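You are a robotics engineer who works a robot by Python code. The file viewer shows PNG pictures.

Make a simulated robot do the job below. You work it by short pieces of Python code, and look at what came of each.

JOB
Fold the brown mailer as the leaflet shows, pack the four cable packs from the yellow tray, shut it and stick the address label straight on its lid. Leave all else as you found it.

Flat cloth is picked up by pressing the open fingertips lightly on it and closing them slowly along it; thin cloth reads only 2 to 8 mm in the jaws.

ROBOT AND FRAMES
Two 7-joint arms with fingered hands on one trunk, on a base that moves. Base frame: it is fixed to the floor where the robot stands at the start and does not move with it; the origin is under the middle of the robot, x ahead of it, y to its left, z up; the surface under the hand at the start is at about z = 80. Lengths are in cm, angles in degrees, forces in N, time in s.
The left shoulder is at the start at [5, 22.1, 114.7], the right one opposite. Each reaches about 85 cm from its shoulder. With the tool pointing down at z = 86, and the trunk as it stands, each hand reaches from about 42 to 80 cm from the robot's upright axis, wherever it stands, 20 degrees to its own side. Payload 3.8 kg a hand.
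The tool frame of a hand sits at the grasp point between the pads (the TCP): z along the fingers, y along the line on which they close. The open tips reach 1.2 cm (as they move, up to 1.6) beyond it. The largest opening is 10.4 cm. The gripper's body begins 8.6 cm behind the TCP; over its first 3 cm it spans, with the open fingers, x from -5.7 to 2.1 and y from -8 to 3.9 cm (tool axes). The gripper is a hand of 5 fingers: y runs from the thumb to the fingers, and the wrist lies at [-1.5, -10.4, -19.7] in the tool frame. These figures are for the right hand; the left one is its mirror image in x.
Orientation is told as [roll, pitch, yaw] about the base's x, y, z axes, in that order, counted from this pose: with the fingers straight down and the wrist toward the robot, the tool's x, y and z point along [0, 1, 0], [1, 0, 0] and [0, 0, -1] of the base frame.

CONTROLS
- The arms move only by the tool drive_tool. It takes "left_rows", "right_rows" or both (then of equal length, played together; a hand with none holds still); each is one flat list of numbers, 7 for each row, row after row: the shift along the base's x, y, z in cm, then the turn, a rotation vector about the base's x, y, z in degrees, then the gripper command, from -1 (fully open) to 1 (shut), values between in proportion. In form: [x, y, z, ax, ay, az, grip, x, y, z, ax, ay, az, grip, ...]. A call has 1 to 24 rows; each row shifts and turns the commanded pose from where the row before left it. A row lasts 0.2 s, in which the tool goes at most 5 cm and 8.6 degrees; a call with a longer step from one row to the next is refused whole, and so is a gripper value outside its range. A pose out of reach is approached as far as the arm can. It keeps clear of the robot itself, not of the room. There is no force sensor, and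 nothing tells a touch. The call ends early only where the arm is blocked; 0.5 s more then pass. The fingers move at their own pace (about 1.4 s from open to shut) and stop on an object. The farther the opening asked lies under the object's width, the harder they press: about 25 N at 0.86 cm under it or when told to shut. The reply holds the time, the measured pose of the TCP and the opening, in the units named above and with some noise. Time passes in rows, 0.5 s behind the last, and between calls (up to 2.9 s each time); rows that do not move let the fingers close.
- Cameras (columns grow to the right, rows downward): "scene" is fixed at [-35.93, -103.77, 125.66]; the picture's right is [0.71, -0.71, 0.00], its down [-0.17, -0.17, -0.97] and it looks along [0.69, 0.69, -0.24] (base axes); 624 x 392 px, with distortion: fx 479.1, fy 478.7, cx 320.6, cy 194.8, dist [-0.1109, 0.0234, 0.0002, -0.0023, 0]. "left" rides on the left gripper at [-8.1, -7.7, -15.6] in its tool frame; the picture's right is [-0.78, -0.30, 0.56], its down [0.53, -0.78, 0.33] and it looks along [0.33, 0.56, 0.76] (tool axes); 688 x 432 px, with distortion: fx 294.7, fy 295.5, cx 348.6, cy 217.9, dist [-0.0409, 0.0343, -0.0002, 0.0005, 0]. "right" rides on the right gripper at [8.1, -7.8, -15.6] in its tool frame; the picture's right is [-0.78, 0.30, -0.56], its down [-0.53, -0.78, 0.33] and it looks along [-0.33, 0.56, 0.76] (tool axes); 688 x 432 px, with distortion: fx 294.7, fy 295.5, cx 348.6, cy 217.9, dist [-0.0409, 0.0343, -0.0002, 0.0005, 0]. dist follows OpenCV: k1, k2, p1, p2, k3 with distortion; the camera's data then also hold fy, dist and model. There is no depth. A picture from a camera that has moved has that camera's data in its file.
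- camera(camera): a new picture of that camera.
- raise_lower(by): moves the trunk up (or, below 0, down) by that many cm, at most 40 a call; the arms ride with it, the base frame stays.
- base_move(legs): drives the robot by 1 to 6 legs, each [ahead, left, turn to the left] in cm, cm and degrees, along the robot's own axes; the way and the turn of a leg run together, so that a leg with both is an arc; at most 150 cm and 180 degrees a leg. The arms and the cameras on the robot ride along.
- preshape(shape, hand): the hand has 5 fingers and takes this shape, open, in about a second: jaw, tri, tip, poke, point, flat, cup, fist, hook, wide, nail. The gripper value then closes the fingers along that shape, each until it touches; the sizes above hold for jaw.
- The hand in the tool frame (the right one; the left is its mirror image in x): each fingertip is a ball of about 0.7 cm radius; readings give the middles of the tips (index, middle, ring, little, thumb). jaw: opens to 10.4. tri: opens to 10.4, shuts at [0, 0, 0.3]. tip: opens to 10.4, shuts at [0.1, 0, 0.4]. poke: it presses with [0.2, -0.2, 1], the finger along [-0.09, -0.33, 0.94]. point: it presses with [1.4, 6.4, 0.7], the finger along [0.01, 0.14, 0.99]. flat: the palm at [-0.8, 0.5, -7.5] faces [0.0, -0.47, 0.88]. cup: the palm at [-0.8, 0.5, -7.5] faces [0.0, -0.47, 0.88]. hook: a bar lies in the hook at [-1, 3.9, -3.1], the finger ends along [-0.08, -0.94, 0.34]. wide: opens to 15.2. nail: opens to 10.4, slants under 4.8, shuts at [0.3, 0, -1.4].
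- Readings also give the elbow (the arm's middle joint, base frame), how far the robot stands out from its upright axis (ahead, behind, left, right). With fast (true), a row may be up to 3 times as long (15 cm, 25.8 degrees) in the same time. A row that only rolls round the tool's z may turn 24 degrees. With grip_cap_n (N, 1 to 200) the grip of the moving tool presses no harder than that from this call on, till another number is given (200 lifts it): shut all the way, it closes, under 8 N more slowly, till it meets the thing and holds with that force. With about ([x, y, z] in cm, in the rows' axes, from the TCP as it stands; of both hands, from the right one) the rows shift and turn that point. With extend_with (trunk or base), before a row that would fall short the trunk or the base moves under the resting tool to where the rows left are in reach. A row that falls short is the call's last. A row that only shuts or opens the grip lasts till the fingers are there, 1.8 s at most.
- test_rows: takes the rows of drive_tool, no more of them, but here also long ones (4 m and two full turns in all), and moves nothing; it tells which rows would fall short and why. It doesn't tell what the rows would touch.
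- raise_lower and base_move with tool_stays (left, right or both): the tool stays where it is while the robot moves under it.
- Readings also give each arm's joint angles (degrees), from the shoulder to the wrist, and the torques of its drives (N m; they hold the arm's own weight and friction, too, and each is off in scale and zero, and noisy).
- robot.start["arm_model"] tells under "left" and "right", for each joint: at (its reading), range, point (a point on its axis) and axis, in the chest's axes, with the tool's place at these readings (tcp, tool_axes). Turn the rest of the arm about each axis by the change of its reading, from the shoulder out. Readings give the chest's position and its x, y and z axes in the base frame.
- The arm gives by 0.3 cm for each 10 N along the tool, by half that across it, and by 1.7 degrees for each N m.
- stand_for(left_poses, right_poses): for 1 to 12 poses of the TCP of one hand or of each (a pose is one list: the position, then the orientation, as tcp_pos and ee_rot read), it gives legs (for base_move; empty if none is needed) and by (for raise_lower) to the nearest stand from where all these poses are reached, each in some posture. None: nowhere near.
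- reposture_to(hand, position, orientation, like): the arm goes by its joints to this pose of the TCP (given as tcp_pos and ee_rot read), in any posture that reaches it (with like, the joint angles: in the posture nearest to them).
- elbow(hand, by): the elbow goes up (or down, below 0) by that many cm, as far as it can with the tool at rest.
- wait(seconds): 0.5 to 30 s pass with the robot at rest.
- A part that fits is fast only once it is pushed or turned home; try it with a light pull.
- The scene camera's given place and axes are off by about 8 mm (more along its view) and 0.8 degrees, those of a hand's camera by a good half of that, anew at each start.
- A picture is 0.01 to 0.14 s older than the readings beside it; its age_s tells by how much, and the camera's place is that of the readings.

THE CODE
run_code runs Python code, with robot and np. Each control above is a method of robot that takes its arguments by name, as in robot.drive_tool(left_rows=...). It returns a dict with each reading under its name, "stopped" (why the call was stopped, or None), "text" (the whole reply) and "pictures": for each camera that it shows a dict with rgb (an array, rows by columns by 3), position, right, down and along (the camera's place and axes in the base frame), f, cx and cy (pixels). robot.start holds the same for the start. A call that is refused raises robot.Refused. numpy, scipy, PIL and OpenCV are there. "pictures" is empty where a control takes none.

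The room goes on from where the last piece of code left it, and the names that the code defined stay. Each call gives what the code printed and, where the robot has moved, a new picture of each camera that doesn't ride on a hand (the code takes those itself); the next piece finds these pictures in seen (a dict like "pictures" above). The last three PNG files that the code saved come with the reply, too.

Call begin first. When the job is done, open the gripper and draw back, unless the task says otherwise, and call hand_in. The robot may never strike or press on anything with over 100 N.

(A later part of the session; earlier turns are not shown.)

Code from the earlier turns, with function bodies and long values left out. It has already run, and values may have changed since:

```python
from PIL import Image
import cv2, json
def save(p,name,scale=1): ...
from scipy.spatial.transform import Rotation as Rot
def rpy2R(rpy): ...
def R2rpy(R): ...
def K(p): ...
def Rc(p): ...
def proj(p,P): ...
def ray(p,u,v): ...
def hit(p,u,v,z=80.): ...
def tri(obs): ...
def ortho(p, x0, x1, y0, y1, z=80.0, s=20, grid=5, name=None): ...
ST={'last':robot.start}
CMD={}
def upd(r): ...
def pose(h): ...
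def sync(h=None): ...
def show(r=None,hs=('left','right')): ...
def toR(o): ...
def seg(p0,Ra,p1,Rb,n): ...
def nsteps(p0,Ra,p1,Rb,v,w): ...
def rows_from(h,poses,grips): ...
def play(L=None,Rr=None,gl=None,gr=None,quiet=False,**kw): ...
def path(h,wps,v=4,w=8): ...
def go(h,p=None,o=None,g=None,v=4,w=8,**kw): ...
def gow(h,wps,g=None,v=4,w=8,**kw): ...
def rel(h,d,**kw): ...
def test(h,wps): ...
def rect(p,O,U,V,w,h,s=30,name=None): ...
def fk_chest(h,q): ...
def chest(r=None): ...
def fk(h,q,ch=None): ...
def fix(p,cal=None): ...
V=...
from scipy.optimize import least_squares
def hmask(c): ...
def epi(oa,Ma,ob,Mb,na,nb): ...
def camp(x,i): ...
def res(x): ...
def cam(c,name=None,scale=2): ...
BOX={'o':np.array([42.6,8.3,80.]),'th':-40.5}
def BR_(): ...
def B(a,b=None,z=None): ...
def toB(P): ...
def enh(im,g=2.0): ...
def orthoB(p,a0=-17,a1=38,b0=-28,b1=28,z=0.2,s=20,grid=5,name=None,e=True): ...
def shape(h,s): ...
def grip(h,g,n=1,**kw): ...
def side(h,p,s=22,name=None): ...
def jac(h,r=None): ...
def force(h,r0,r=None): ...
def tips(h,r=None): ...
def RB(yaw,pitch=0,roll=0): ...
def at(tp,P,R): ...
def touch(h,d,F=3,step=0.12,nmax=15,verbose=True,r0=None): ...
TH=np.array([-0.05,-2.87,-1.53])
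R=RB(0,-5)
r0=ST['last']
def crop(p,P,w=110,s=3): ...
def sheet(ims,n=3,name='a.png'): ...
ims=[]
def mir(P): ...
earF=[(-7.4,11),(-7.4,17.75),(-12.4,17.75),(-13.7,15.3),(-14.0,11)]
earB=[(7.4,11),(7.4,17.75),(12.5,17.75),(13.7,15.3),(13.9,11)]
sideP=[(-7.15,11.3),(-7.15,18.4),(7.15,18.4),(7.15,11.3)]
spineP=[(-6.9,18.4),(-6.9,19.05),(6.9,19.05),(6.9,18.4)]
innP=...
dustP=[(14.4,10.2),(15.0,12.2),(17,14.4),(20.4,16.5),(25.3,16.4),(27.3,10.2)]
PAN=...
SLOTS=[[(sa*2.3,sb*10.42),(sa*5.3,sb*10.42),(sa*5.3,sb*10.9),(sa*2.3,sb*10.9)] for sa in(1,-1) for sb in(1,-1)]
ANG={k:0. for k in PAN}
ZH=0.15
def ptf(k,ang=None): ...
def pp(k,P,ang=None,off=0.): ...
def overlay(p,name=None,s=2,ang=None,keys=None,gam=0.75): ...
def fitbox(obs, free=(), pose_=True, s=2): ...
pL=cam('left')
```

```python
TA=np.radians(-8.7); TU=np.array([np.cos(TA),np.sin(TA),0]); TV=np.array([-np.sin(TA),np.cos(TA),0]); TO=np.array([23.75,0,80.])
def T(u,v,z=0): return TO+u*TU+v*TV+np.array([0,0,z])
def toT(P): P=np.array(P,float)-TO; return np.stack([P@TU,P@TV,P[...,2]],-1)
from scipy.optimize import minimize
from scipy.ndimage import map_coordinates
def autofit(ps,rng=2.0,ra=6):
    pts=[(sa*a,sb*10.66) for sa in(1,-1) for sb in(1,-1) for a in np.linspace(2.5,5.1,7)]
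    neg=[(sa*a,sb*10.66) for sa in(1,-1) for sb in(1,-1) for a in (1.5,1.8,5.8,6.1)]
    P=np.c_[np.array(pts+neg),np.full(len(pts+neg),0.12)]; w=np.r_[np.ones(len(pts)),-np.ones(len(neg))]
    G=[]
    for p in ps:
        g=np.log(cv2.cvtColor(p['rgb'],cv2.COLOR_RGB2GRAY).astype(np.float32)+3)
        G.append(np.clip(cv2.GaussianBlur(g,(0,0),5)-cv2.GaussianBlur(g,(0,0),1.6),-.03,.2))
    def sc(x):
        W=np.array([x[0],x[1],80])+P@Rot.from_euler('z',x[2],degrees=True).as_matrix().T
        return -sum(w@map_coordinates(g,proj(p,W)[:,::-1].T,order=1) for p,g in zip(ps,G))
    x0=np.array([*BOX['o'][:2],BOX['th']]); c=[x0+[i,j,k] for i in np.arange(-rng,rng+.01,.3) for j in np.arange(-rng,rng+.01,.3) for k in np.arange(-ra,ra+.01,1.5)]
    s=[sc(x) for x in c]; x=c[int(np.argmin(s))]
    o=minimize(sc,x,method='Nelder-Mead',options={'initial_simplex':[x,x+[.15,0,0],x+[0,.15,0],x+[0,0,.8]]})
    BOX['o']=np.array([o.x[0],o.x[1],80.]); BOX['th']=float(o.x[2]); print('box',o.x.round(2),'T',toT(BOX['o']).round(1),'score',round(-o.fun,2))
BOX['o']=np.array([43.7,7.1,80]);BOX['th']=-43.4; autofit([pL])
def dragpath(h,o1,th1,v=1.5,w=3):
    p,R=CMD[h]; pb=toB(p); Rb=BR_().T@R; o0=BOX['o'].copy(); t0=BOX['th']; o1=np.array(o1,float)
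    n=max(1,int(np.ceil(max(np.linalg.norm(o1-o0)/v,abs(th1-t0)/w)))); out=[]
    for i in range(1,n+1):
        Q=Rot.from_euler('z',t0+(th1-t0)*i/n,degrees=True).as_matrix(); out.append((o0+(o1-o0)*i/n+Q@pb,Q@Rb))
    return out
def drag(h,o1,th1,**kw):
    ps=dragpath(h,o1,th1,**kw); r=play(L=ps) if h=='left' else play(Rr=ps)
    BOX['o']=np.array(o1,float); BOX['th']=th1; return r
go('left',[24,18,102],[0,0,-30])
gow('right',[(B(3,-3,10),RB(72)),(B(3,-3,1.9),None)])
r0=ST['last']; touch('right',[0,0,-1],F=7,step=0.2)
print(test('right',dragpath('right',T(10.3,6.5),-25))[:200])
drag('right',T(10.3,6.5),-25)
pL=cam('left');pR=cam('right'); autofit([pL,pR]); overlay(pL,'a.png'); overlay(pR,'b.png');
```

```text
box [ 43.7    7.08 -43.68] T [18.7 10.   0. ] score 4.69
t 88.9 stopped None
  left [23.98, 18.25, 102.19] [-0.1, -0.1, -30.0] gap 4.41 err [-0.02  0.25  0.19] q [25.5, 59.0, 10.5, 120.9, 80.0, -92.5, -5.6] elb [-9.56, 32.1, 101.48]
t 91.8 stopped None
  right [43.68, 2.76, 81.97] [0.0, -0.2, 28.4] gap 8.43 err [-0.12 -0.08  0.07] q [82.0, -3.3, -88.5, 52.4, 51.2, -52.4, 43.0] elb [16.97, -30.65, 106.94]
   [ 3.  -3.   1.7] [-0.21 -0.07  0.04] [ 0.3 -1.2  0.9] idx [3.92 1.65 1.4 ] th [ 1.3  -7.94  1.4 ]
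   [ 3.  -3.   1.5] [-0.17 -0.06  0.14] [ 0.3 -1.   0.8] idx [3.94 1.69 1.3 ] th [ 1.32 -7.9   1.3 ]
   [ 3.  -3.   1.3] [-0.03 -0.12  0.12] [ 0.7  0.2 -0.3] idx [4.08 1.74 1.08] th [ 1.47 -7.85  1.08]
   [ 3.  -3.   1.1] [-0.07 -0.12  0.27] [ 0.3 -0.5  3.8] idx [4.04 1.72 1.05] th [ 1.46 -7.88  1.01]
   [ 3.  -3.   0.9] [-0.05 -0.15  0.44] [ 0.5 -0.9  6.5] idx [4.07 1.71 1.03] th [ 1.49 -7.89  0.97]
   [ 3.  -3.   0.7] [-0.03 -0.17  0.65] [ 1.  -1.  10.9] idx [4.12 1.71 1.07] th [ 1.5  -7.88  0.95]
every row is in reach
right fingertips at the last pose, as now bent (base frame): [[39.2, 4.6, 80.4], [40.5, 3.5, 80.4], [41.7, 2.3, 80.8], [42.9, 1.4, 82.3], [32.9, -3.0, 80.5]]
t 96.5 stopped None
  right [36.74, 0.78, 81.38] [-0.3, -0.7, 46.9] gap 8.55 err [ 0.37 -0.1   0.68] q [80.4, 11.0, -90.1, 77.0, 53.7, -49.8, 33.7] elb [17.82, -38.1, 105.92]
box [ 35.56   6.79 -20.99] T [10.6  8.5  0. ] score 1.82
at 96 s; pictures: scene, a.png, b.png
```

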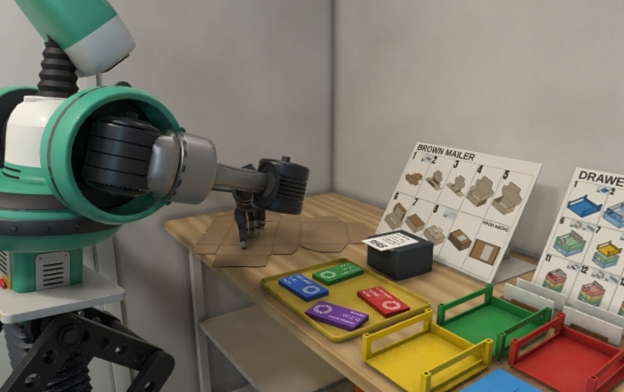

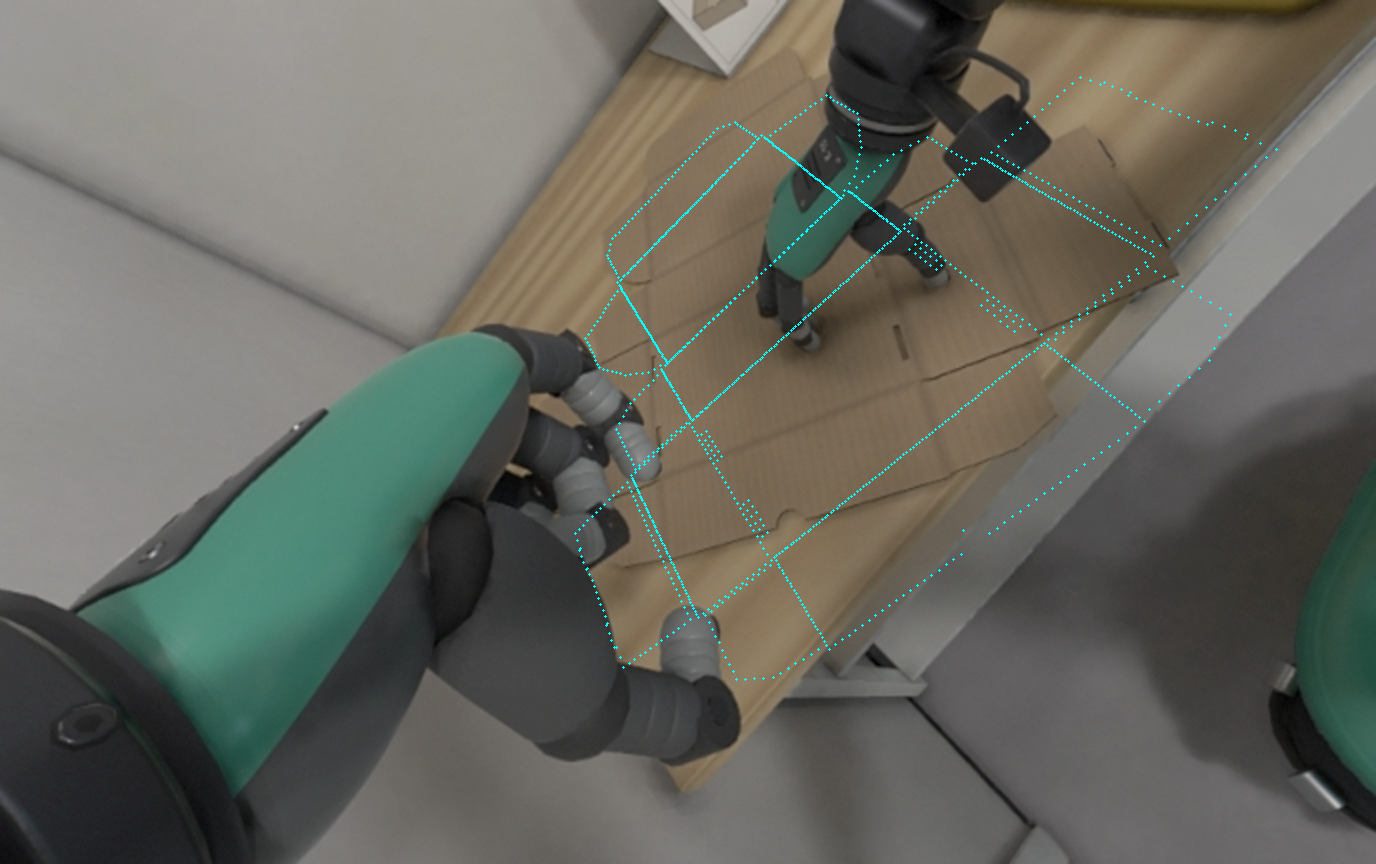

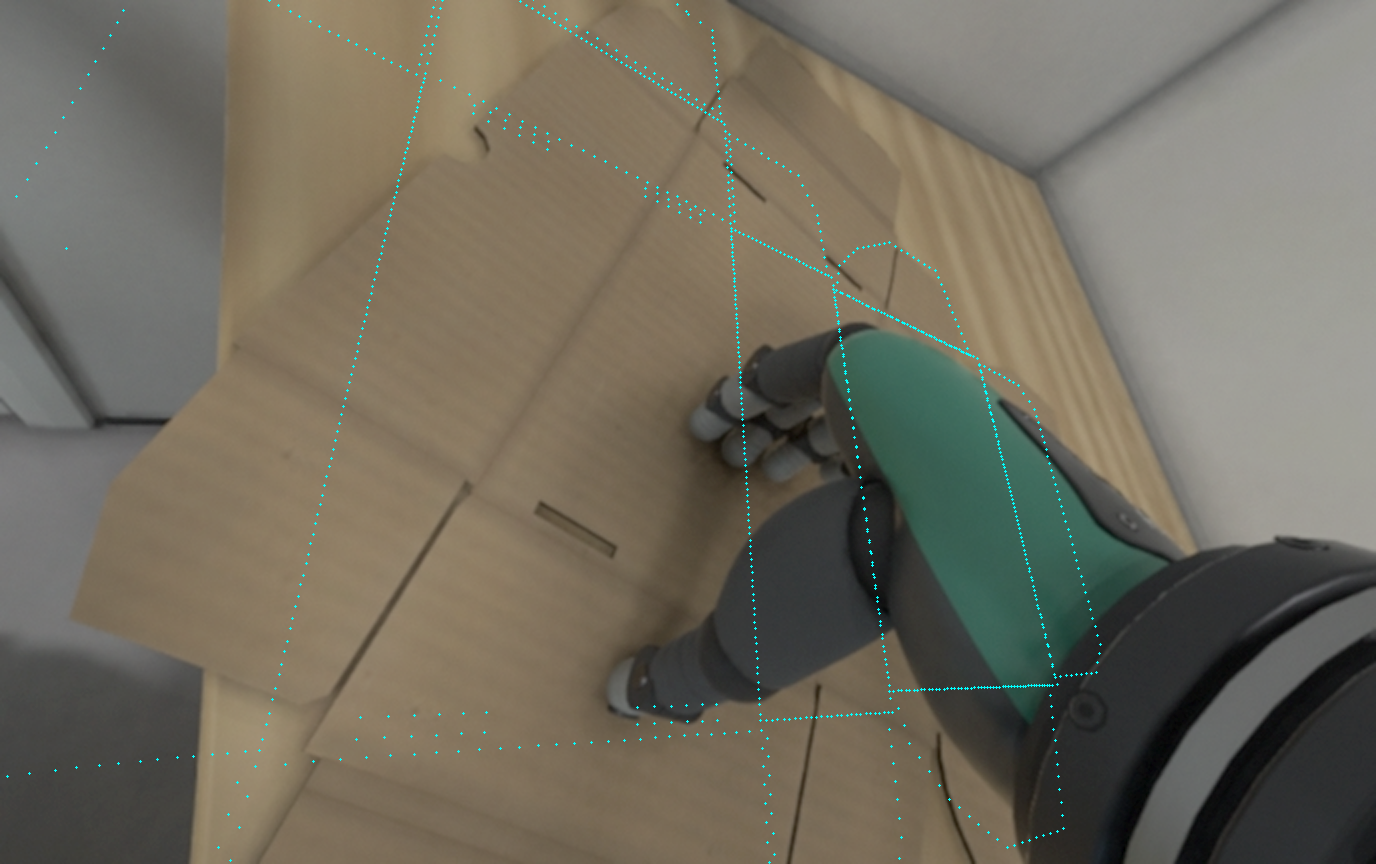

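```python
BOX['o']=np.array([43.7,7.1,80]);BOX['th']=-43.4; autofit([pL,pR])
rel('right',[0,0,4],quiet=True)
shape('right','wide')
gow('right',[(B(3,-1,5),RB(80)),(B(3,-1,0.6),None)],v=2)
r0=ST['last']; touch('right',[0,0,-1],F=6,step=0.2)
pL=cam('left','a.png')
for i in range(2):
    r=rel('right',[-1,-0.2,0],quiet=True); print(force('right',r0).round(1),r['right_fingertips'])
pL=cam('left');pR=cam('right'); autofit([pL,pR],rng=2.4); overlay(pR,'b.png');
```

```text
box [ 43.8    7.21 -43.75] T [18.7 10.2  0. ] score 5.71
wide [[0.65, 8.04, -1.3], [-1.09, 8.12, -1.23], [-2.8, 8.17, -1.56], [-4.44, 7.3, -3.22], [-0.02, -8.3, -1.39]] 14.9 [36.49, 0.54, 84.74]
t 100.1 stopped None
  right [45.13, 4.17, 80.57] [0.4, 0.2, 36.4] gap 15.15 err [-0.15 -0.24 -0.03] q [80.4, -10.7, -84.9, 36.0, 60.3, -45.8, 22.0] elb [15.84, -26.94, 106.66]
   [ 3.  -1.   0.4] [-0.11 -0.16  0.03] [ 0.5 -0.2  0.5] idx [3.86 7.13 1.74] th [ 1.6  -9.49  2.08]
   [ 3.  -1.   0.2] [-0.04 -0.22  0.1 ] [ 0.4 -0.7  1.1] idx [3.96 7.14 1.61] th [ 1.69 -9.49  1.95]
   [ 3. -1. -0.] [-0.03 -0.17  0.21] [ 0.6 -0.5  0.8] idx [3.93 7.18 1.52] th [ 1.66 -9.45  1.86]
   [ 3.  -1.  -0.2] [-0.08 -0.04  0.1 ] [ 0.6 -0.4  1. ] idx [3.79 7.24 1.21] th [ 1.55 -9.39  1.55]
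   [ 3.  -1.  -0.4] [ 0.02 -0.12  0.2 ] [ 0.3 -0.1  0.3] idx [3.92 7.25 1.11] th [ 1.68 -9.38  1.45]
   [ 3.  -1.  -0.6] [-0.12 -0.27  0.13] [-0.3  0.1  2.7] idx [3.91 7.04 0.88] th [ 1.68 -9.59  1.14]
   [ 3.  -1.  -0.8] [-0.07 -0.13  0.22] [-0.5  2.8  3.6] idx [3.91 7.16 0.83] th [ 1.69 -9.44  0.94]
   [ 3. -1. -1.] [-0.09 -0.12  0.37] [0.5 2.6 6.9] idx [3.87 7.16 0.79] th [ 1.68 -9.45  0.88]
[4.9 2.  6.7] [[0.63, 8.36, -1.51], [-1.29, 8.59, -1.39], [-2.81, 8.39, -1.66], [-4.48, 7.61, -3.62], [0.0, -8.41, -1.52]]
[5.9 3.4 7.5] [[0.63, 8.36, -1.51], [-1.09, 8.36, -1.39], [-2.81, 8.39, -1.66], [-4.48, 7.61, -3.62], [0.08, -8.31, -1.59]]
box [ 43.28   7.13 -43.79] T [18.2 10.   0. ] score 7.4
at 106 s; pictures: scene, a.png, b.png
```

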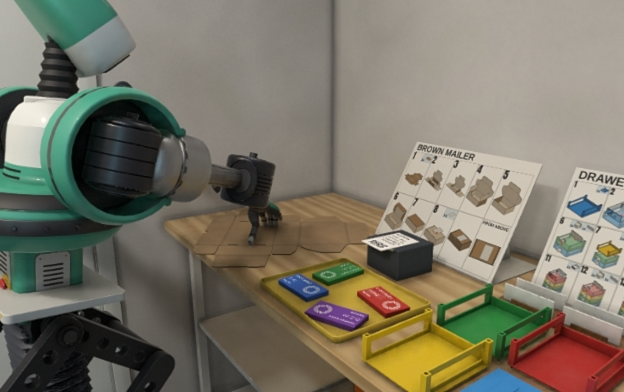

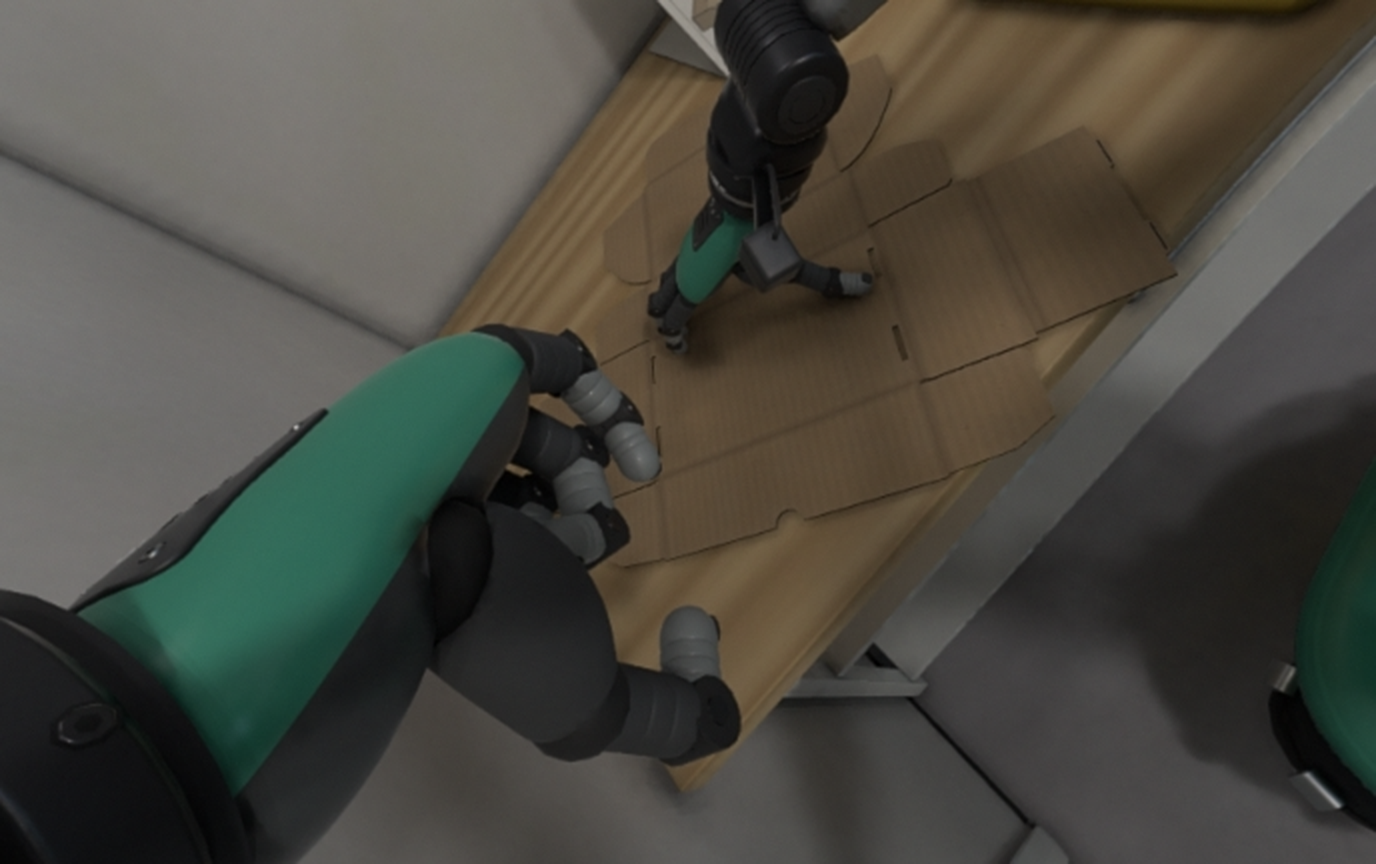

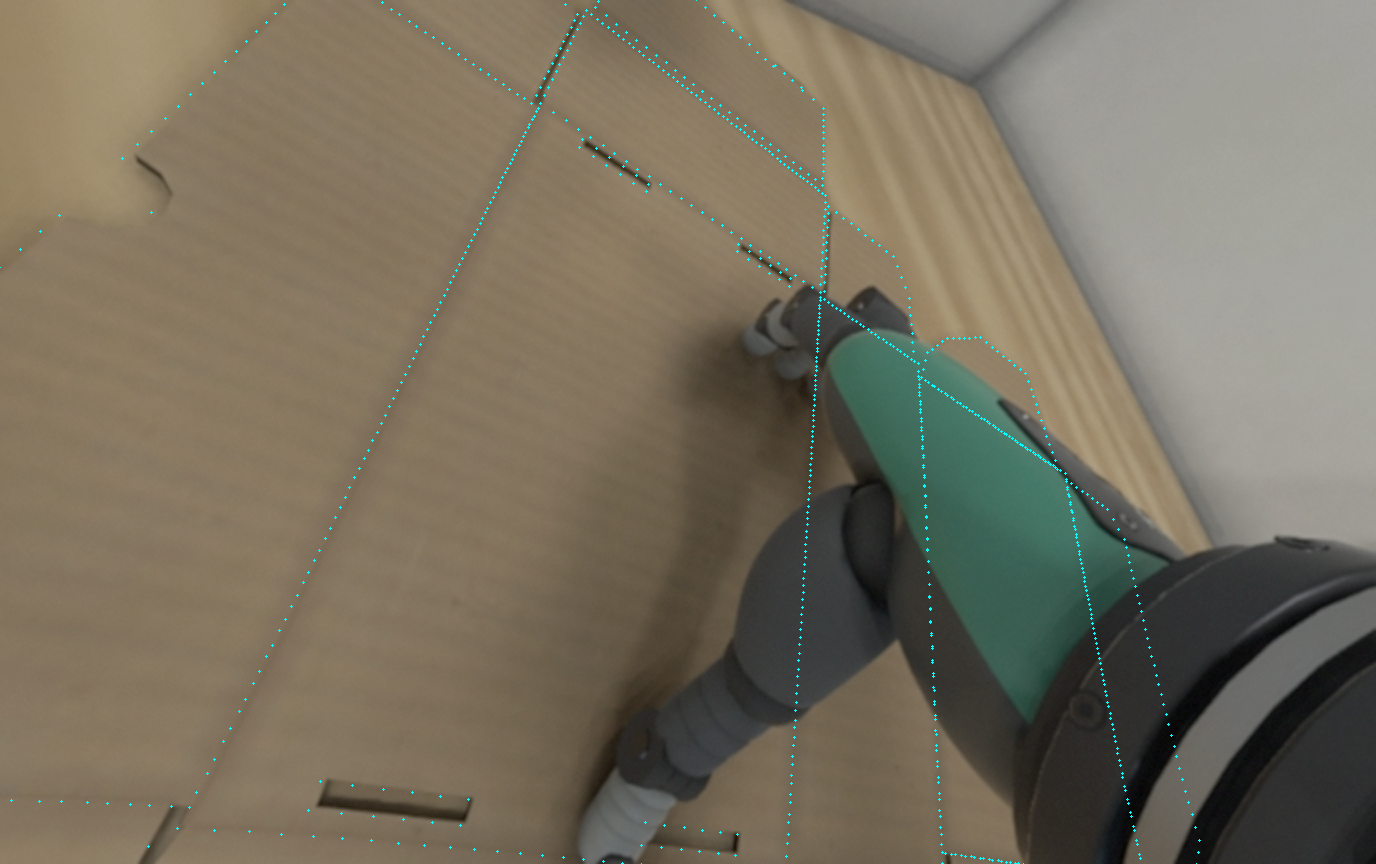

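```python
show(hs=['right'])
for i in range(3):
    r=rel('right',[-1,-0.2,0],quiet=True); print(force('right',r0).round(1),r['right_tcp_pos'],r['right_ee_rot'],tips('right')[[0,4]].round(2).tolist())
    pR=cam('right'); autofit([pR],rng=1.5,ra=3)
overlay(pR,'b.png');
```

```text
t 106.4 stopped None
  right [43.41, 3.74, 79.45] [0.1, -0.6, 36.0] gap 15.15 err [ 0.13 -0.27  0.45] q [79.9, -5.4, -89.4, 46.5, 56.2, -45.5, 31.5] elb [16.45, -29.62, 105.88]
[5.1 2.2 8. ] [42.56, 3.53, 79.53] [0.1, -0.8, 36.1] [[48.93, 8.95, 81.16], [35.72, -1.4, 80.96]]
box [ 43.38   6.92 -43.2 ] T [18.4  9.8  0. ] score 5.0
[5.9 3.6 7.5] [41.39, 3.35, 79.53] [0.2, -0.9, 36.1] [[47.76, 8.77, 81.17], [34.55, -1.58, 80.95]]
box [ 43.43   6.89 -43.08] T [18.4  9.8  0. ] score 3.64
[6.2 3.5 7. ] [40.45, 3.21, 79.68] [0.0, -1.0, 36.0] [[46.82, 8.62, 81.34], [33.65, -1.82, 81.01]]
box [ 43.49   7.05 -43.09] T [18.4 10.   0. ] score 4.93
at 108 s; pictures: scene, b.png
```

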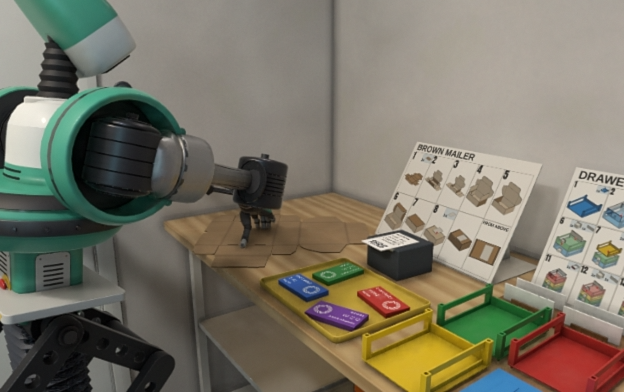

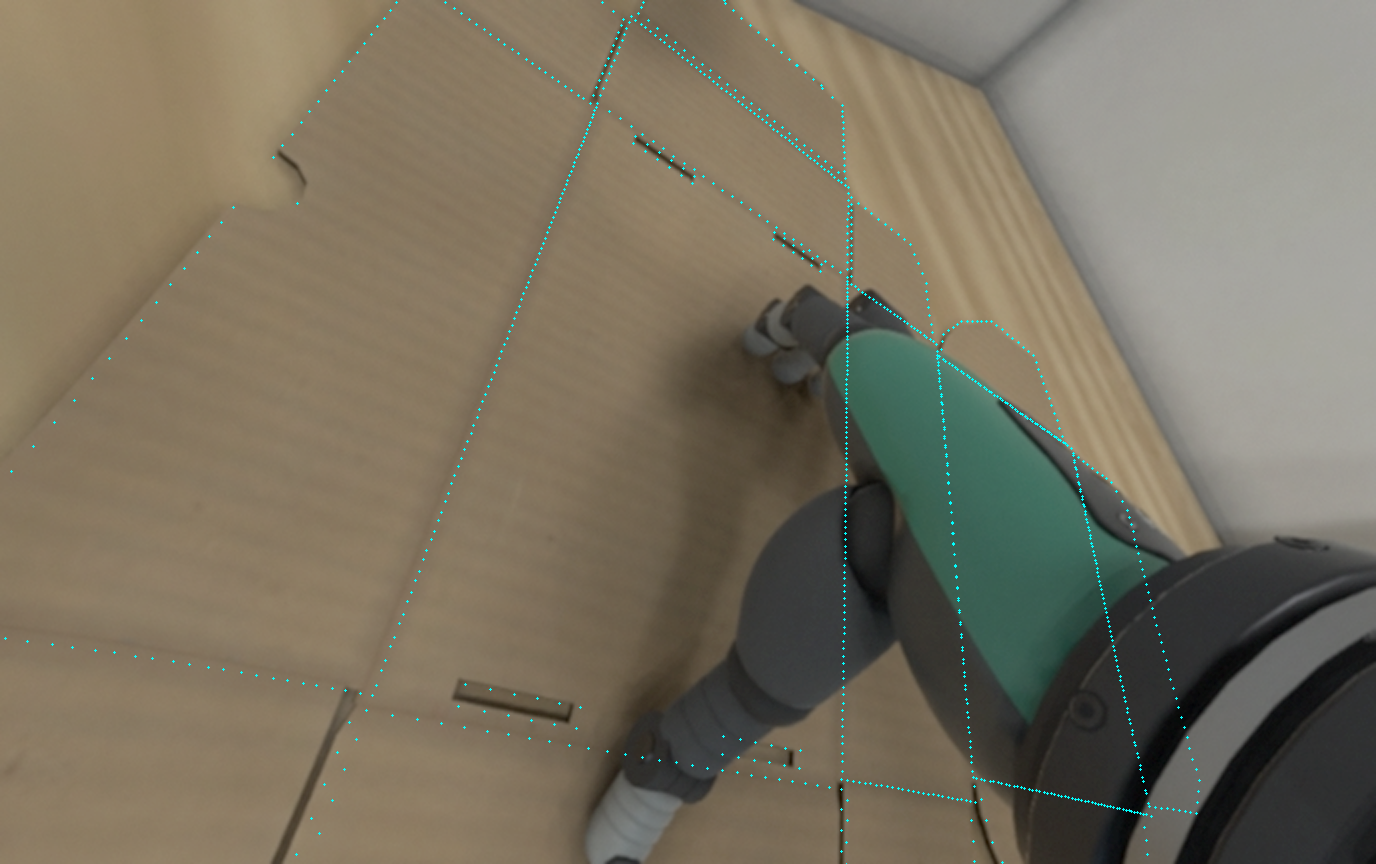

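```python
gow('right',[(CMD['right'][0]+[0,0,5],None),([30,-20,98],[0,0,30])],quiet=True)
pL=cam('left'); autofit([pL],rng=1,ra=3)
print(toT(B([[-14.3,-11,0],[-12.4,-17.75,0],[-13.7,-15.3,0],[-7.4,-17.75,0],[-6.6,-26,0]])).round(1))
G=B(-11.3,-16,0.1); print(G,toT(G))
for h,yaw in(('right',20),('right',0),('left',-25),('left',0)):
    for pit in(-60,-75,-90):
        R=rpy2R([0,pit,yaw]); t=test(h,[(G-R[:,2]*8+[0,0,6],R),(G,R),(G-6*TU,R)]); print(h,yaw,pit,t.split('\n')[0][:300])
show()
```

```text
box [ 43.35   7.12 -43.55] T [18.3 10.   0. ] score 3.1
[[ 0.3  9.1  0. ]
 [-2.   2.5  0. ]
 [-1.7  5.3  0. ]
 [ 2.1 -0.3  0. ]
 [-2.  -7.6  0. ]]
[24.13622427  3.30886552 80.1       ] [-0.11872138  3.32921394  0.1       ]
right 20 -60 every row is in reach
right 20 -75 right hand would fall short: row 3 (row 3: the arm would meet the robot's body; short by 3.5 cm and 0.0 degrees; the last pose is in reach with the trunk moved by -10.0 cm; with extend_with the robot looks for a place from which the rows are in reach)
right 20 -90 right hand would fall short: row 1, 2, 3 (row 1: the arm would meet the robot's body; short by 1.4 cm and 5.0 degrees; the last pose is in reach with the trunk moved by -15.0 cm; with extend_with the robot looks for a place from which the rows are in reach)
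right 0 -60 every row is in reach
right 0 -75 right hand would fall short: row 3 (row 3: the arm would meet the robot's body; short by 3.9 cm and 0.0 degrees; the last pose is in reach with the trunk moved by -5.0 cm; with extend_with the robot looks for a place from which the rows are in reach)
right 0 -90 right hand would fall short: row 1, 2, 3 (row 1: the arm would meet the robot's body; short by 2.7 cm and 9.0 degrees; the last pose is in reach with the trunk moved by -15.0 cm; with extend_with the robot looks for a place from which the rows are in reach)
left -25 -60 every row is in reach
left -25 -75 every row is in reach
left -25 -90 every row is in reach
left 0 -60 left hand would fall short: row 1, 2, 3 (row 1: joint 4 at its end (1 is at the shoulder); short by 13.9 cm and 46.0 degrees; another posture of the arm reaches the last pose; with extend_with the robot looks for a place from which the rows are in reach)
left 0 -75 left hand would fall short: row 1, 2, 3 (row 1: joint 4 at its end (1 is at the shoulder); short by 15.5 cm and 58.0 degrees; another posture of the arm reaches the last pose; with extend_with the robot looks for a place from which the rows are in reach)
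left 0 -90 left hand would fall short: row 1, 2, 3 (row 1: joint 4 at its end (1 is at the shoulder); short by 16.8 cm and 69.0 degrees; another posture of the arm reaches the last pose; with extend_with the robot looks for a place from which the rows are in reach)
t 111.6 stopped None
  left [24.03, 18.28, 102.27] [-0.1, -0.1, -30.0] gap 4.41 err [0.03 0.28 0.27] q [25.4, 58.9, 10.4, 120.8, 79.9, -92.4, -5.7] elb [-9.28, 32.06, 101.6]
  right [30.11, -20.31, 98.18] [0.2, 0.1, 30.2] gap 15.16 err [ 0.11 -0.31  0.18] q [93.8, 53.9, -80.2, 125.1, 64.7, -71.1, 49.0] elb [11.1, -57.81, 114.24]
at 112 s; pictures: scene
```

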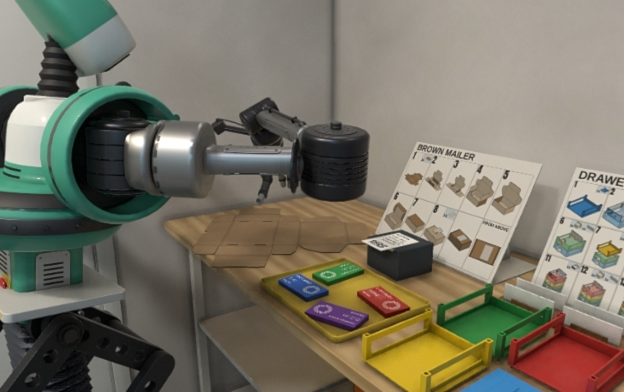

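```python
go('right',[28,-42,102],[0,0,25],quiet=True)
IX=np.array(ST['last']['left_fingertips'][0]); print(ST['last']['left_fingertips'])
R=RB(0,3)
gow('left',[(at(IX,B(15.3,-14.6,8),R),R),(at(IX,B(15.3,-14.6,1.5),R),R)])
r0=ST['last']; touch('left',[0,0,-1],F=1.6,step=0.15)
overlay(cam('left'),'b.png')
touch('left',-BR_()[:,0],F=6,step=1.0,nmax=4,r0=r0)
pL=cam('left'); pR=cam('right'); overlay(pL,'a.png');
```

```text
[[-0.14, 2.89, -1.4], [0.88, -0.4, -4.74], [2.5, -0.76, -5.61], [3.63, -0.83, -6.29], [-0.08, -2.99, -1.5]]
t 116.2 stopped None
  left [42.16, -11.97, 80.56] [0.2, 3.2, -43.5] gap 4.41 err [-0.17 -0.11  0.31] q [55.6, 11.4, -46.2, 72.2, 45.3, -67.8, -10.6] elb [8.44, 11.79, 96.92]
   [ 12.34 -14.46   0.1 ] [ 0.04 -0.05  0.16] [-0.9  0.5  0.8] idx [ 15.36 -14.61   1.5 ] th [  9.5  -14.55   1.92]
   [ 12.34 -14.46  -0.05] [-0.11 -0.06  0.2 ] [-0.5  0.6 -0.5] idx [ 15.26 -14.72   1.39] th [  9.4  -14.66   1.81]
   [ 12.34 -14.46  -0.2 ] [-0.16  0.    0.07] [-1.3  0.4  1. ] idx [ 15.18 -14.71   1.11] th [  9.32 -14.67   1.53]
   [ 12.34 -14.46  -0.35] [-0.13  0.05  0.17] [-1.3  0.9  1. ] idx [ 15.17 -14.66   1.07] th [  9.3  -14.6    1.47]
   [ 12.34 -14.46  -0.5 ] [-0.12  0.04  0.27] [0.1 0.4 0.2] idx [ 15.18 -14.66   1.02] th [  9.32 -14.6    1.42]
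   [ 12.34 -14.46  -0.65] [-0.12  0.18  0.24] [-0.7  0.8  0.5] idx [ 15.09 -14.55   0.84] th [  9.22 -14.5    1.24]
   [ 12.34 -14.46  -0.8 ] [-0.12 -0.02  0.22] [-2.1  0.5  2.9] idx [ 15.23 -14.69   0.66] th [  9.36 -14.65   1.08]
   [ 11.34 -14.46  -0.8 ] [-0.2  -0.08  0.3 ] [ 1.5 -0.1  2.9] idx [ 14.21 -14.79   0.75] th [  8.34 -14.74   1.15]
   [ 10.34 -14.46  -0.8 ] [-0.03 -0.11  0.36] [ 0.8 -0.1  3.5] idx [ 13.36 -14.7    0.81] th [  7.49 -14.66   1.21]
   [  9.34 -14.46  -0.8 ] [-0.09 -0.03  0.35] [1.4 0.4 3.2] idx [ 12.37 -14.66   0.72] th [  6.4  -14.64   1.21]
   [  8.34 -14.46  -0.8 ] [-0.09  0.04  0.52] [2.4 0.4 4.4] idx [ 11.26 -14.59   1.07] th [  5.33 -14.59   1.36]
at 123 s; pictures: scene, b.png, a.png
```

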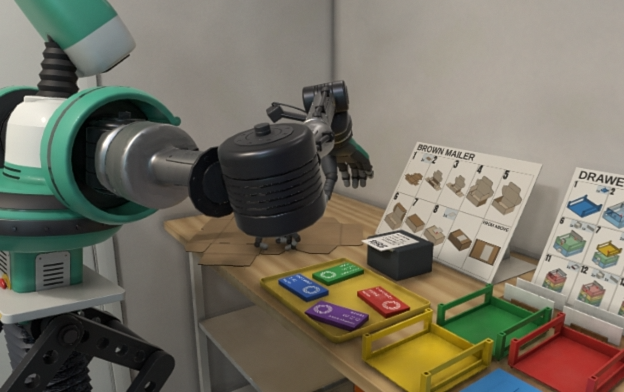

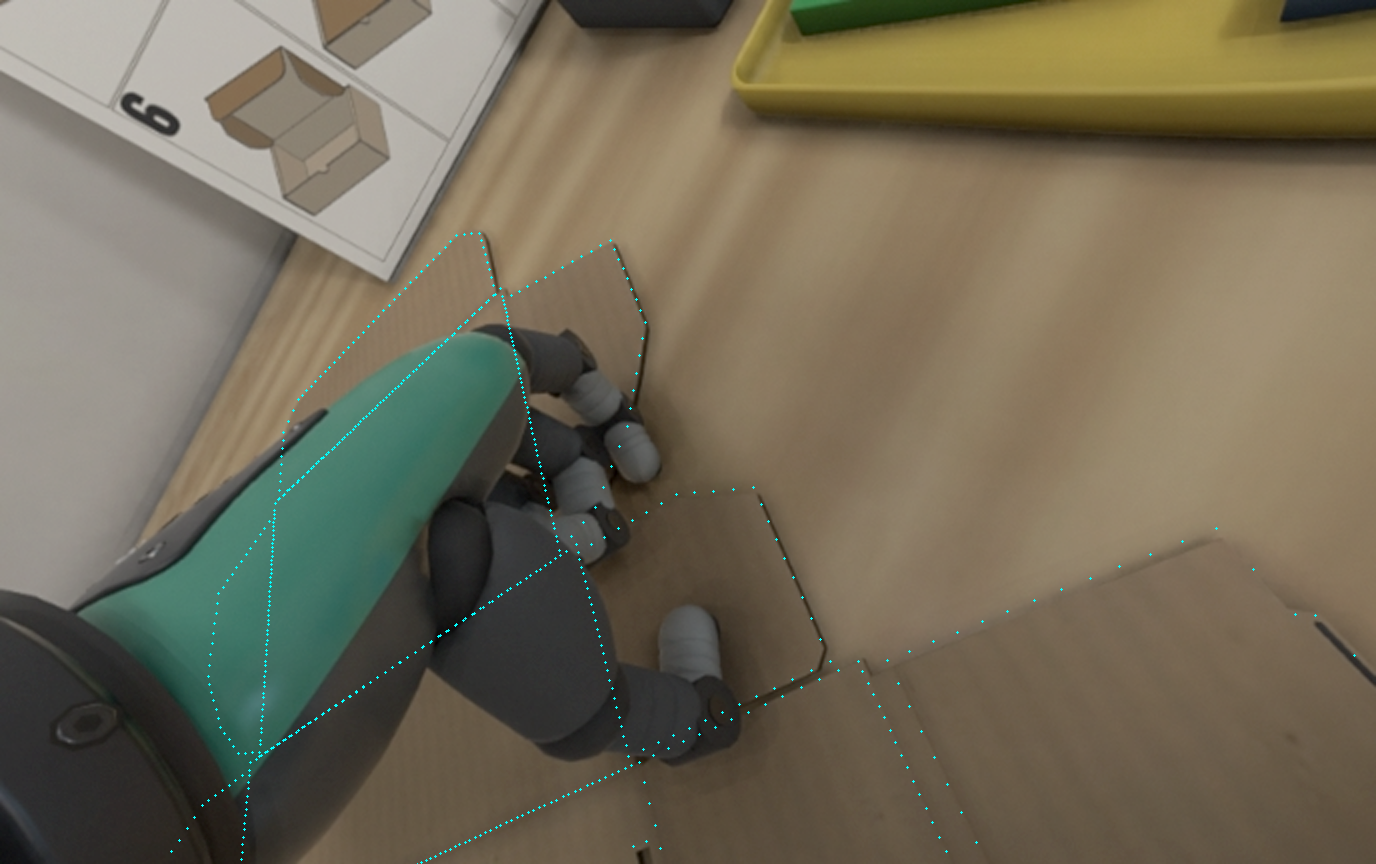

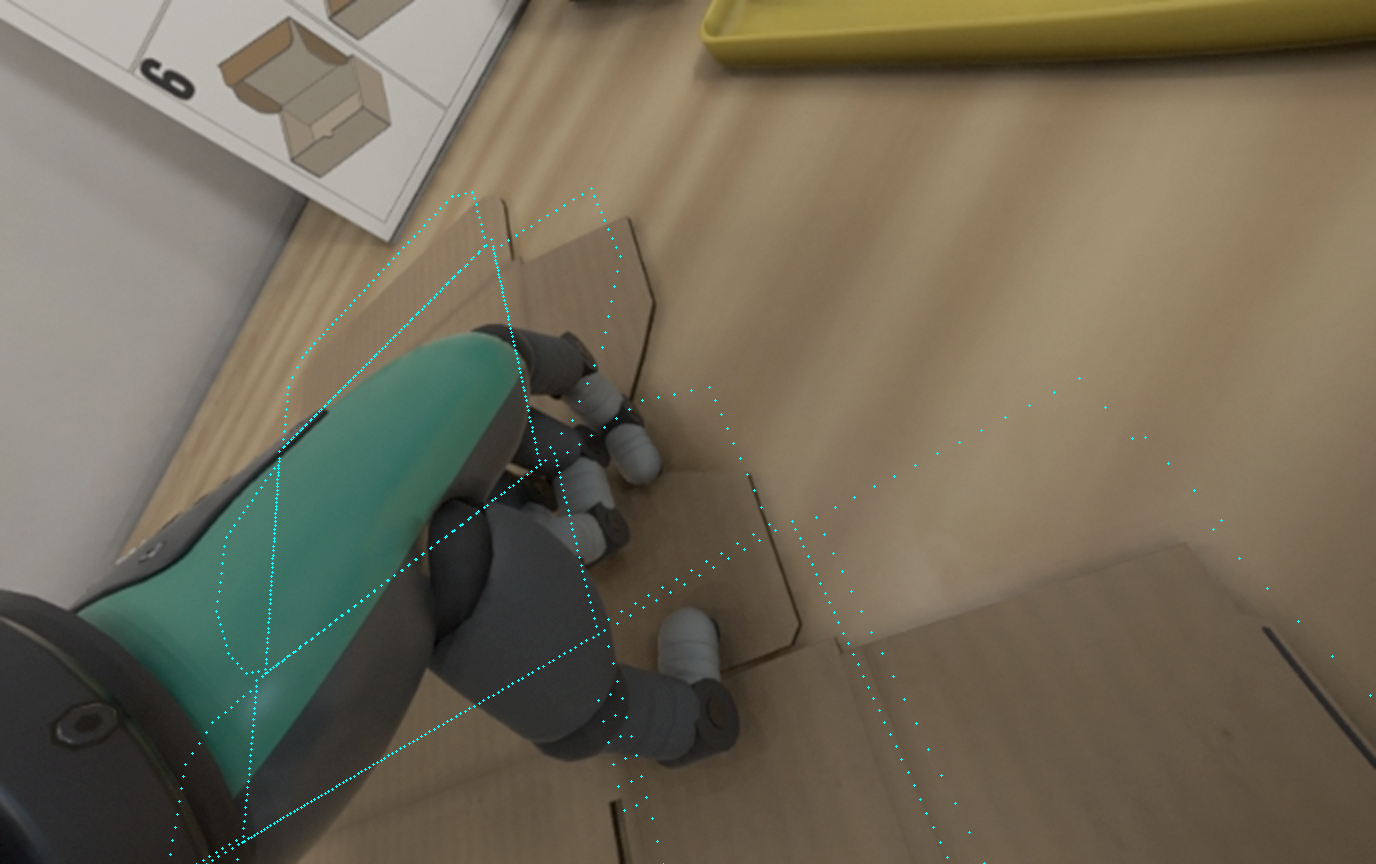

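```python
d=Rot.from_euler('z',-12,degrees=True).apply(-BR_()[:,0])
touch('left',d,F=7,step=1.0,nmax=4,r0=r0)
gow('left',[(CMD['left'][0]-d*0.4+[0,0,0.3],None),(CMD['left'][0]+[0,0,5],None),([32,12,100],[0,0,-30])],quiet=True)
pL=cam('left'); BOX['o']=np.array([40.5,9.5,80]);BOX['th']=-52; autofit([pL],rng=2.4,ra=7.5); overlay(pL,'a.png')
print(toT(B([[-14.3,-11,0],[-12.4,-17.75,0],[-13.7,-15.3,0],[-7.4,-17.75,0],[-6.6,-26,0],[-6.6,26,0],[-12.4,17.75,0]])).round(1))
```

```text
[  7.36 -14.25  -0.8 ] [-0.04 -0.13  0.31] [2.2 0.  4.7] idx [ 10.43 -14.48   0.85] th [  4.51 -14.46   1.15]
   [  6.38 -14.04  -0.8 ] [-0.09 -0.    0.34] [ 1.8 -0.1  5.2] idx [  9.34 -14.24   0.82] th [  3.41 -14.19   1.19]
   [  5.41 -13.84  -0.8 ] [-0.   -0.14  0.23] [ 3.1 -0.4  4.8] idx [  8.52 -14.07   0.71] th [  2.59 -14.02   1.08]
   [  4.43 -13.63  -0.8 ] [-0.05 -0.14  0.38] [ 1.5 -0.2  5.1] idx [  7.48 -13.92   0.87] th [  1.54 -13.71   1.26]
box [ 42.13  11.82 -53.92] T [16.4 14.5  0. ] score 4.04
[[-1.5 16.9  0. ]
 [-5.  10.8  0. ]
 [-4.1 13.4  0. ]
 [-1.4  7.2  0. ]
 [-6.7  0.8  0. ]
 [30.2 37.5  0. ]
 [20.2 35.8  0. ]]
at 128 s; pictures: scene, a.png
```

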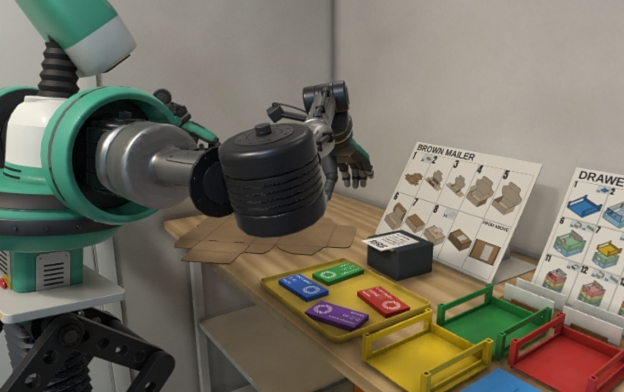

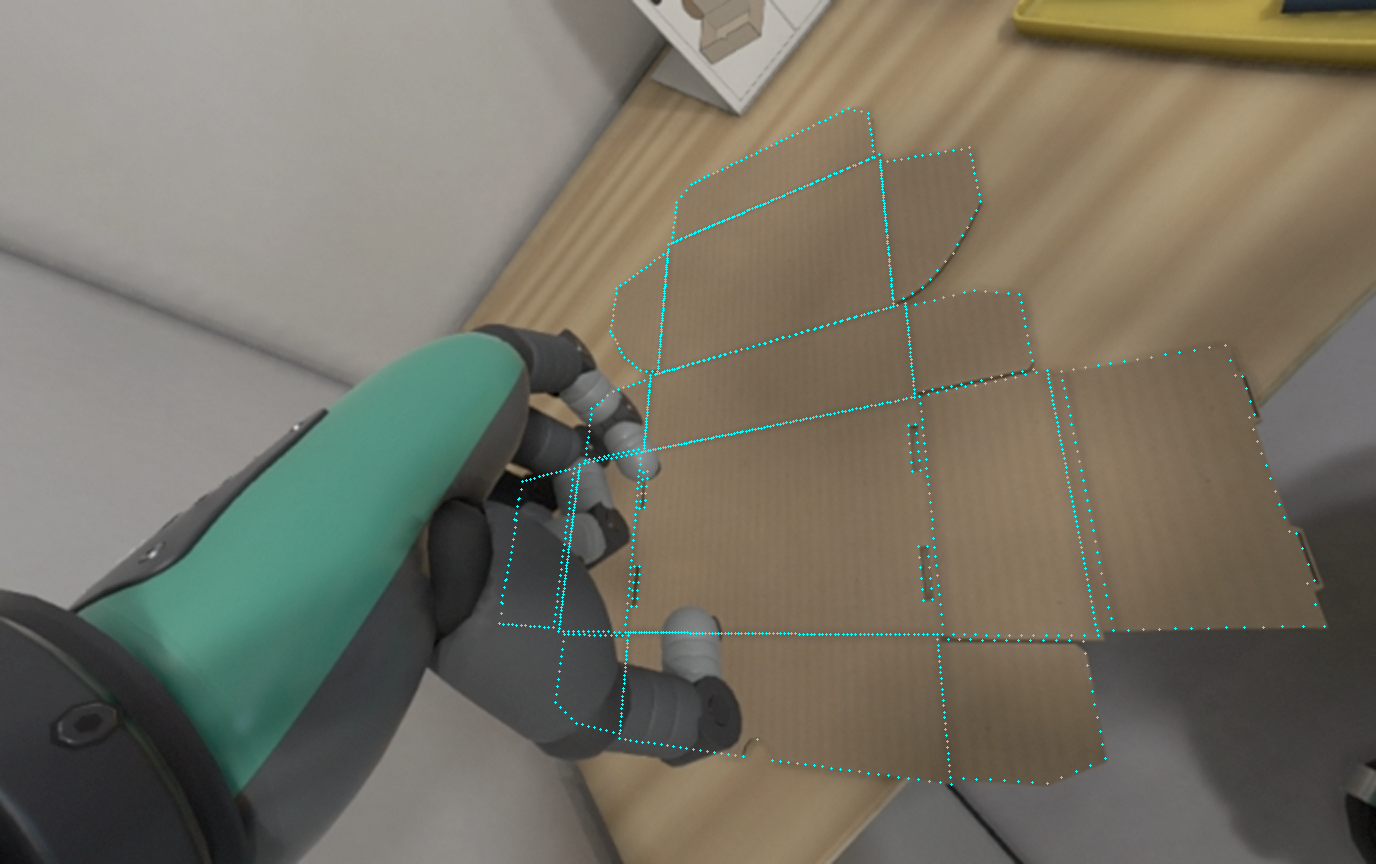

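```python
shape('right','jaw'); grip('right',0.2)
G=B(-3.5,-24.3,0.1); print(G,toT(G))
bb=BR_()[:,1]
for yaw in(90,75,60):
    for pit in(-55,-65,-75):
        R=RB(yaw,pit); t=test('right',[(G-bb*6+[0,0,8],R),(G-bb*5,R),(G,R),(G-7*bb,R),(G-11*bb,R)]); print(yaw,pit,t.split('\n')[0][:260])
show()
```

```text
jaw [[0.63, 5.92, 0.31], [-1.17, 6.09, 0.27], [-2.76, 6.48, -0.25], [-4.42, 6.06, -2.1], [0.03, -5.99, 0.1]] 9.98 [28.13, -42.1, 102.2]
grip right 0.2 gap 4.08 [[0.58, 2.7, 0.39], [-1.1, 2.74, 0.33], [-2.64, 2.85, 0.01], [-4.23, 3.13, -1.2], [0.06, -2.71, 0.28]]
[20.42824001  0.33847167 80.1       ] [-3.33473694 -0.16787497  0.1       ]
90 -55 right hand would fall short: row 1, 2, 3, 4, 5 (row 1: joint 4 at its end (1 is at the shoulder); short by 34.8 cm and 46.0 degrees; another posture of the arm reaches the last pose; with extend_with the robot looks for a place from which the rows are in reach
90 -65 right hand would fall short: row 1, 2, 3, 4, 5 (row 1: joint 4 at its end (1 is at the shoulder); short by 35.5 cm and 54.0 degrees; the last pose is in reach with the trunk moved by -5.0 cm; with extend_with the robot looks for a place from which the rows are
90 -75 right hand would fall short: row 1, 2, 3, 4, 5 (row 1: joint 4 at its end (1 is at the shoulder); short by 35.9 cm and 63.0 degrees; the last pose is in reach with the trunk moved by -10.0 cm; with extend_with the robot looks for a place from which the rows ar
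75 -55 right hand would fall short: row 1, 2, 3, 4, 5 (row 1: joint 4 at its end (1 is at the shoulder); short by 35.6 cm and 46.0 degrees; the last pose is in reach with the trunk moved by -5.0 cm; with extend_with the robot looks for a place from which the rows are
75 -65 right hand would fall short: row 1, 2, 3, 4, 5 (row 1: joint 4 at its end (1 is at the shoulder); short by 36.0 cm and 55.0 degrees; the last pose is in reach with the trunk moved by -10.0 cm; with extend_with the robot looks for a place from which the rows ar
75 -75 right hand would fall short: row 1, 2, 3, 4, 5 (row 1: joint 4 at its end (1 is at the shoulder); short by 36.6 cm and 63.0 degrees; no clear posture reaches the last pose from here; it does with the base -10.0 cm ahead and 0.0 to the left; it does with the to
60 -55 right hand would fall short: row 1, 2, 3, 4, 5 (row 1: joint 4 at its end (1 is at the shoulder); short by 36.2 cm and 49.0 degrees; the last pose is in reach with the trunk moved by -5.0 cm; with extend_with the robot looks for a place from which the rows are
60 -65 right hand would fall short: row 1, 2, 3, 4, 5 (row 1: joint 4 at its end (1 is at the shoulder); short by 36.7 cm and 57.0 degrees; no clear posture reaches the last pose from here; it does with the base -7.1 cm ahead and 7.1 to the left; it does with the too
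60 -75 right hand would fall short: row 1, 2, 3, 4, 5 (row 1: joint 4 at its end (1 is at the shoulder); short by 37.1 cm and 66.0 degrees; no clear posture reaches the last pose from here; it does with the base -10.0 cm ahead and 0.0 to the left and the trunk moved 
t 130.6 stopped None
  left [31.91, 11.9, 100.21] [0.1, 0.0, -29.7] gap 4.46 err [-0.09 -0.1   0.21] q [47.4, 49.0, -16.4, 111.2, 67.6, -89.6, -0.9] elb [-1.44, 28.89, 101.46]
  right [28.13, -42.1, 102.2] [-0.1, 0.1, 25.2] gap 4.08 err [ 0.13 -0.1   0.2 ] q [91.8, 94.1, -70.2, 129.2, 88.4, -64.8, 17.4] elb [-6.87, -66.93, 115.59]
at 131 s; pictures: scene
```

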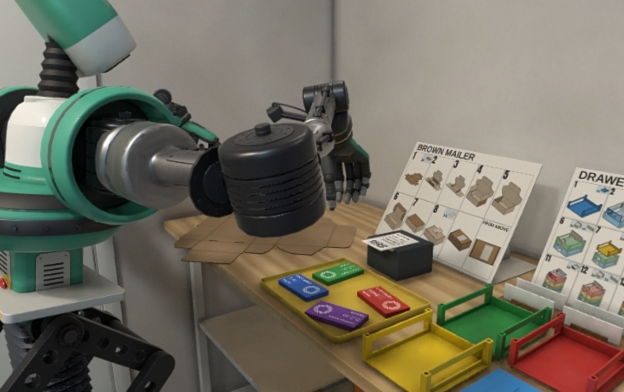

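```python
r=upd(robot.base_move(legs=[[-12,2,0]])); sync(); show(); print(r['robot x, y, heading'])
for yaw in(90,75):
    for pit in(-55,-65,-75):
        R=RB(yaw,pit); t=test('right',[([18,-20,98],[0,-20,30]),(G-bb*6+[0,0,8],R),(G-bb*5,R),(G,R),(G-7*bb,R),(G-11*bb,R)]); print(yaw,pit,t.split('\n')[0][:260])
```

```text
t 132.2 stopped None
  left [19.57, 12.9, 100.32] [0.1, -0.1, -29.7] gap 4.46 err [0. 0. 0.] q [47.4, 49.0, -16.4, 111.2, 67.7, -89.6, -0.9] elb [-13.57, 29.71, 101.53]
  right [15.59, -41.35, 102.31] [0.2, -0.2, 25.2] gap 4.29 err [0. 0. 0.] q [91.7, 94.5, -70.3, 129.2, 88.7, -64.2, 17.1] elb [-19.22, -65.94, 116.02]
[-29.64, -15.64, 5.1]
90 -55 every row is in reach
90 -65 every row is in reach
90 -75 every row is in reach
75 -55 every row is in reach
75 -65 every row is in reach
75 -75 every row is in reach
at 132 s; pictures: scene
```

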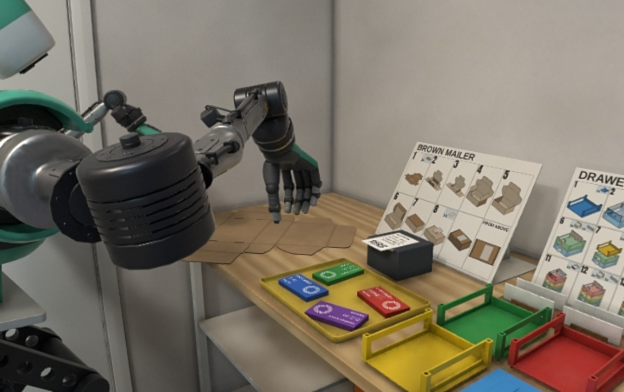

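```python
R=RB(85,-72)
gow('right',[([18,-20,98],[0,-20,30]),(G-bb*6+[0,0,8],R)])
go('right',G-bb*5,R,v=2); go('right',G,R,v=2)
print(toT(tips('right')).round(1))
pL=cam('left'); pR=cam('right'); overlay(pL,'a.png'); overlay(pR,'b.png');
```

```text
t 135.4 stopped None
  right [15.84, -3.32, 88.09] [0.4, -72.2, 30.6] gap 4.27 err [ 0.26 -0.12 -0.01] q [45.2, 29.7, -91.5, 105.5, -81.2, -63.8, 115.0] elb [-5.13, -47.28, 93.63]
t 136.7 stopped None
  right [16.63, -2.59, 80.13] [0.4, -72.2, 30.6] gap 4.27 err [0.24 0.02 0.03] q [42.7, 22.8, -95.1, 87.7, -88.6, -67.3, 127.2] elb [-6.01, -44.19, 91.73]
t 138.3 stopped None
  right [20.63, 0.33, 80.05] [0.4, -72.1, 30.6] gap 4.27 err [ 0.2  -0.01 -0.05] q [45.2, 15.6, -93.0, 77.1, -87.6, -63.9, 130.8] elb [-4.91, -40.3, 91.85]
[[-2.6  1.1  2.6]
 [-1.5 -0.3  2.6]
 [-0.8 -1.6  2.8]
 [-0.6 -3.5  3.4]
 [-3.6 -0.5 -2.7]]
at 138 s; pictures: scene, a.png, b.png
```

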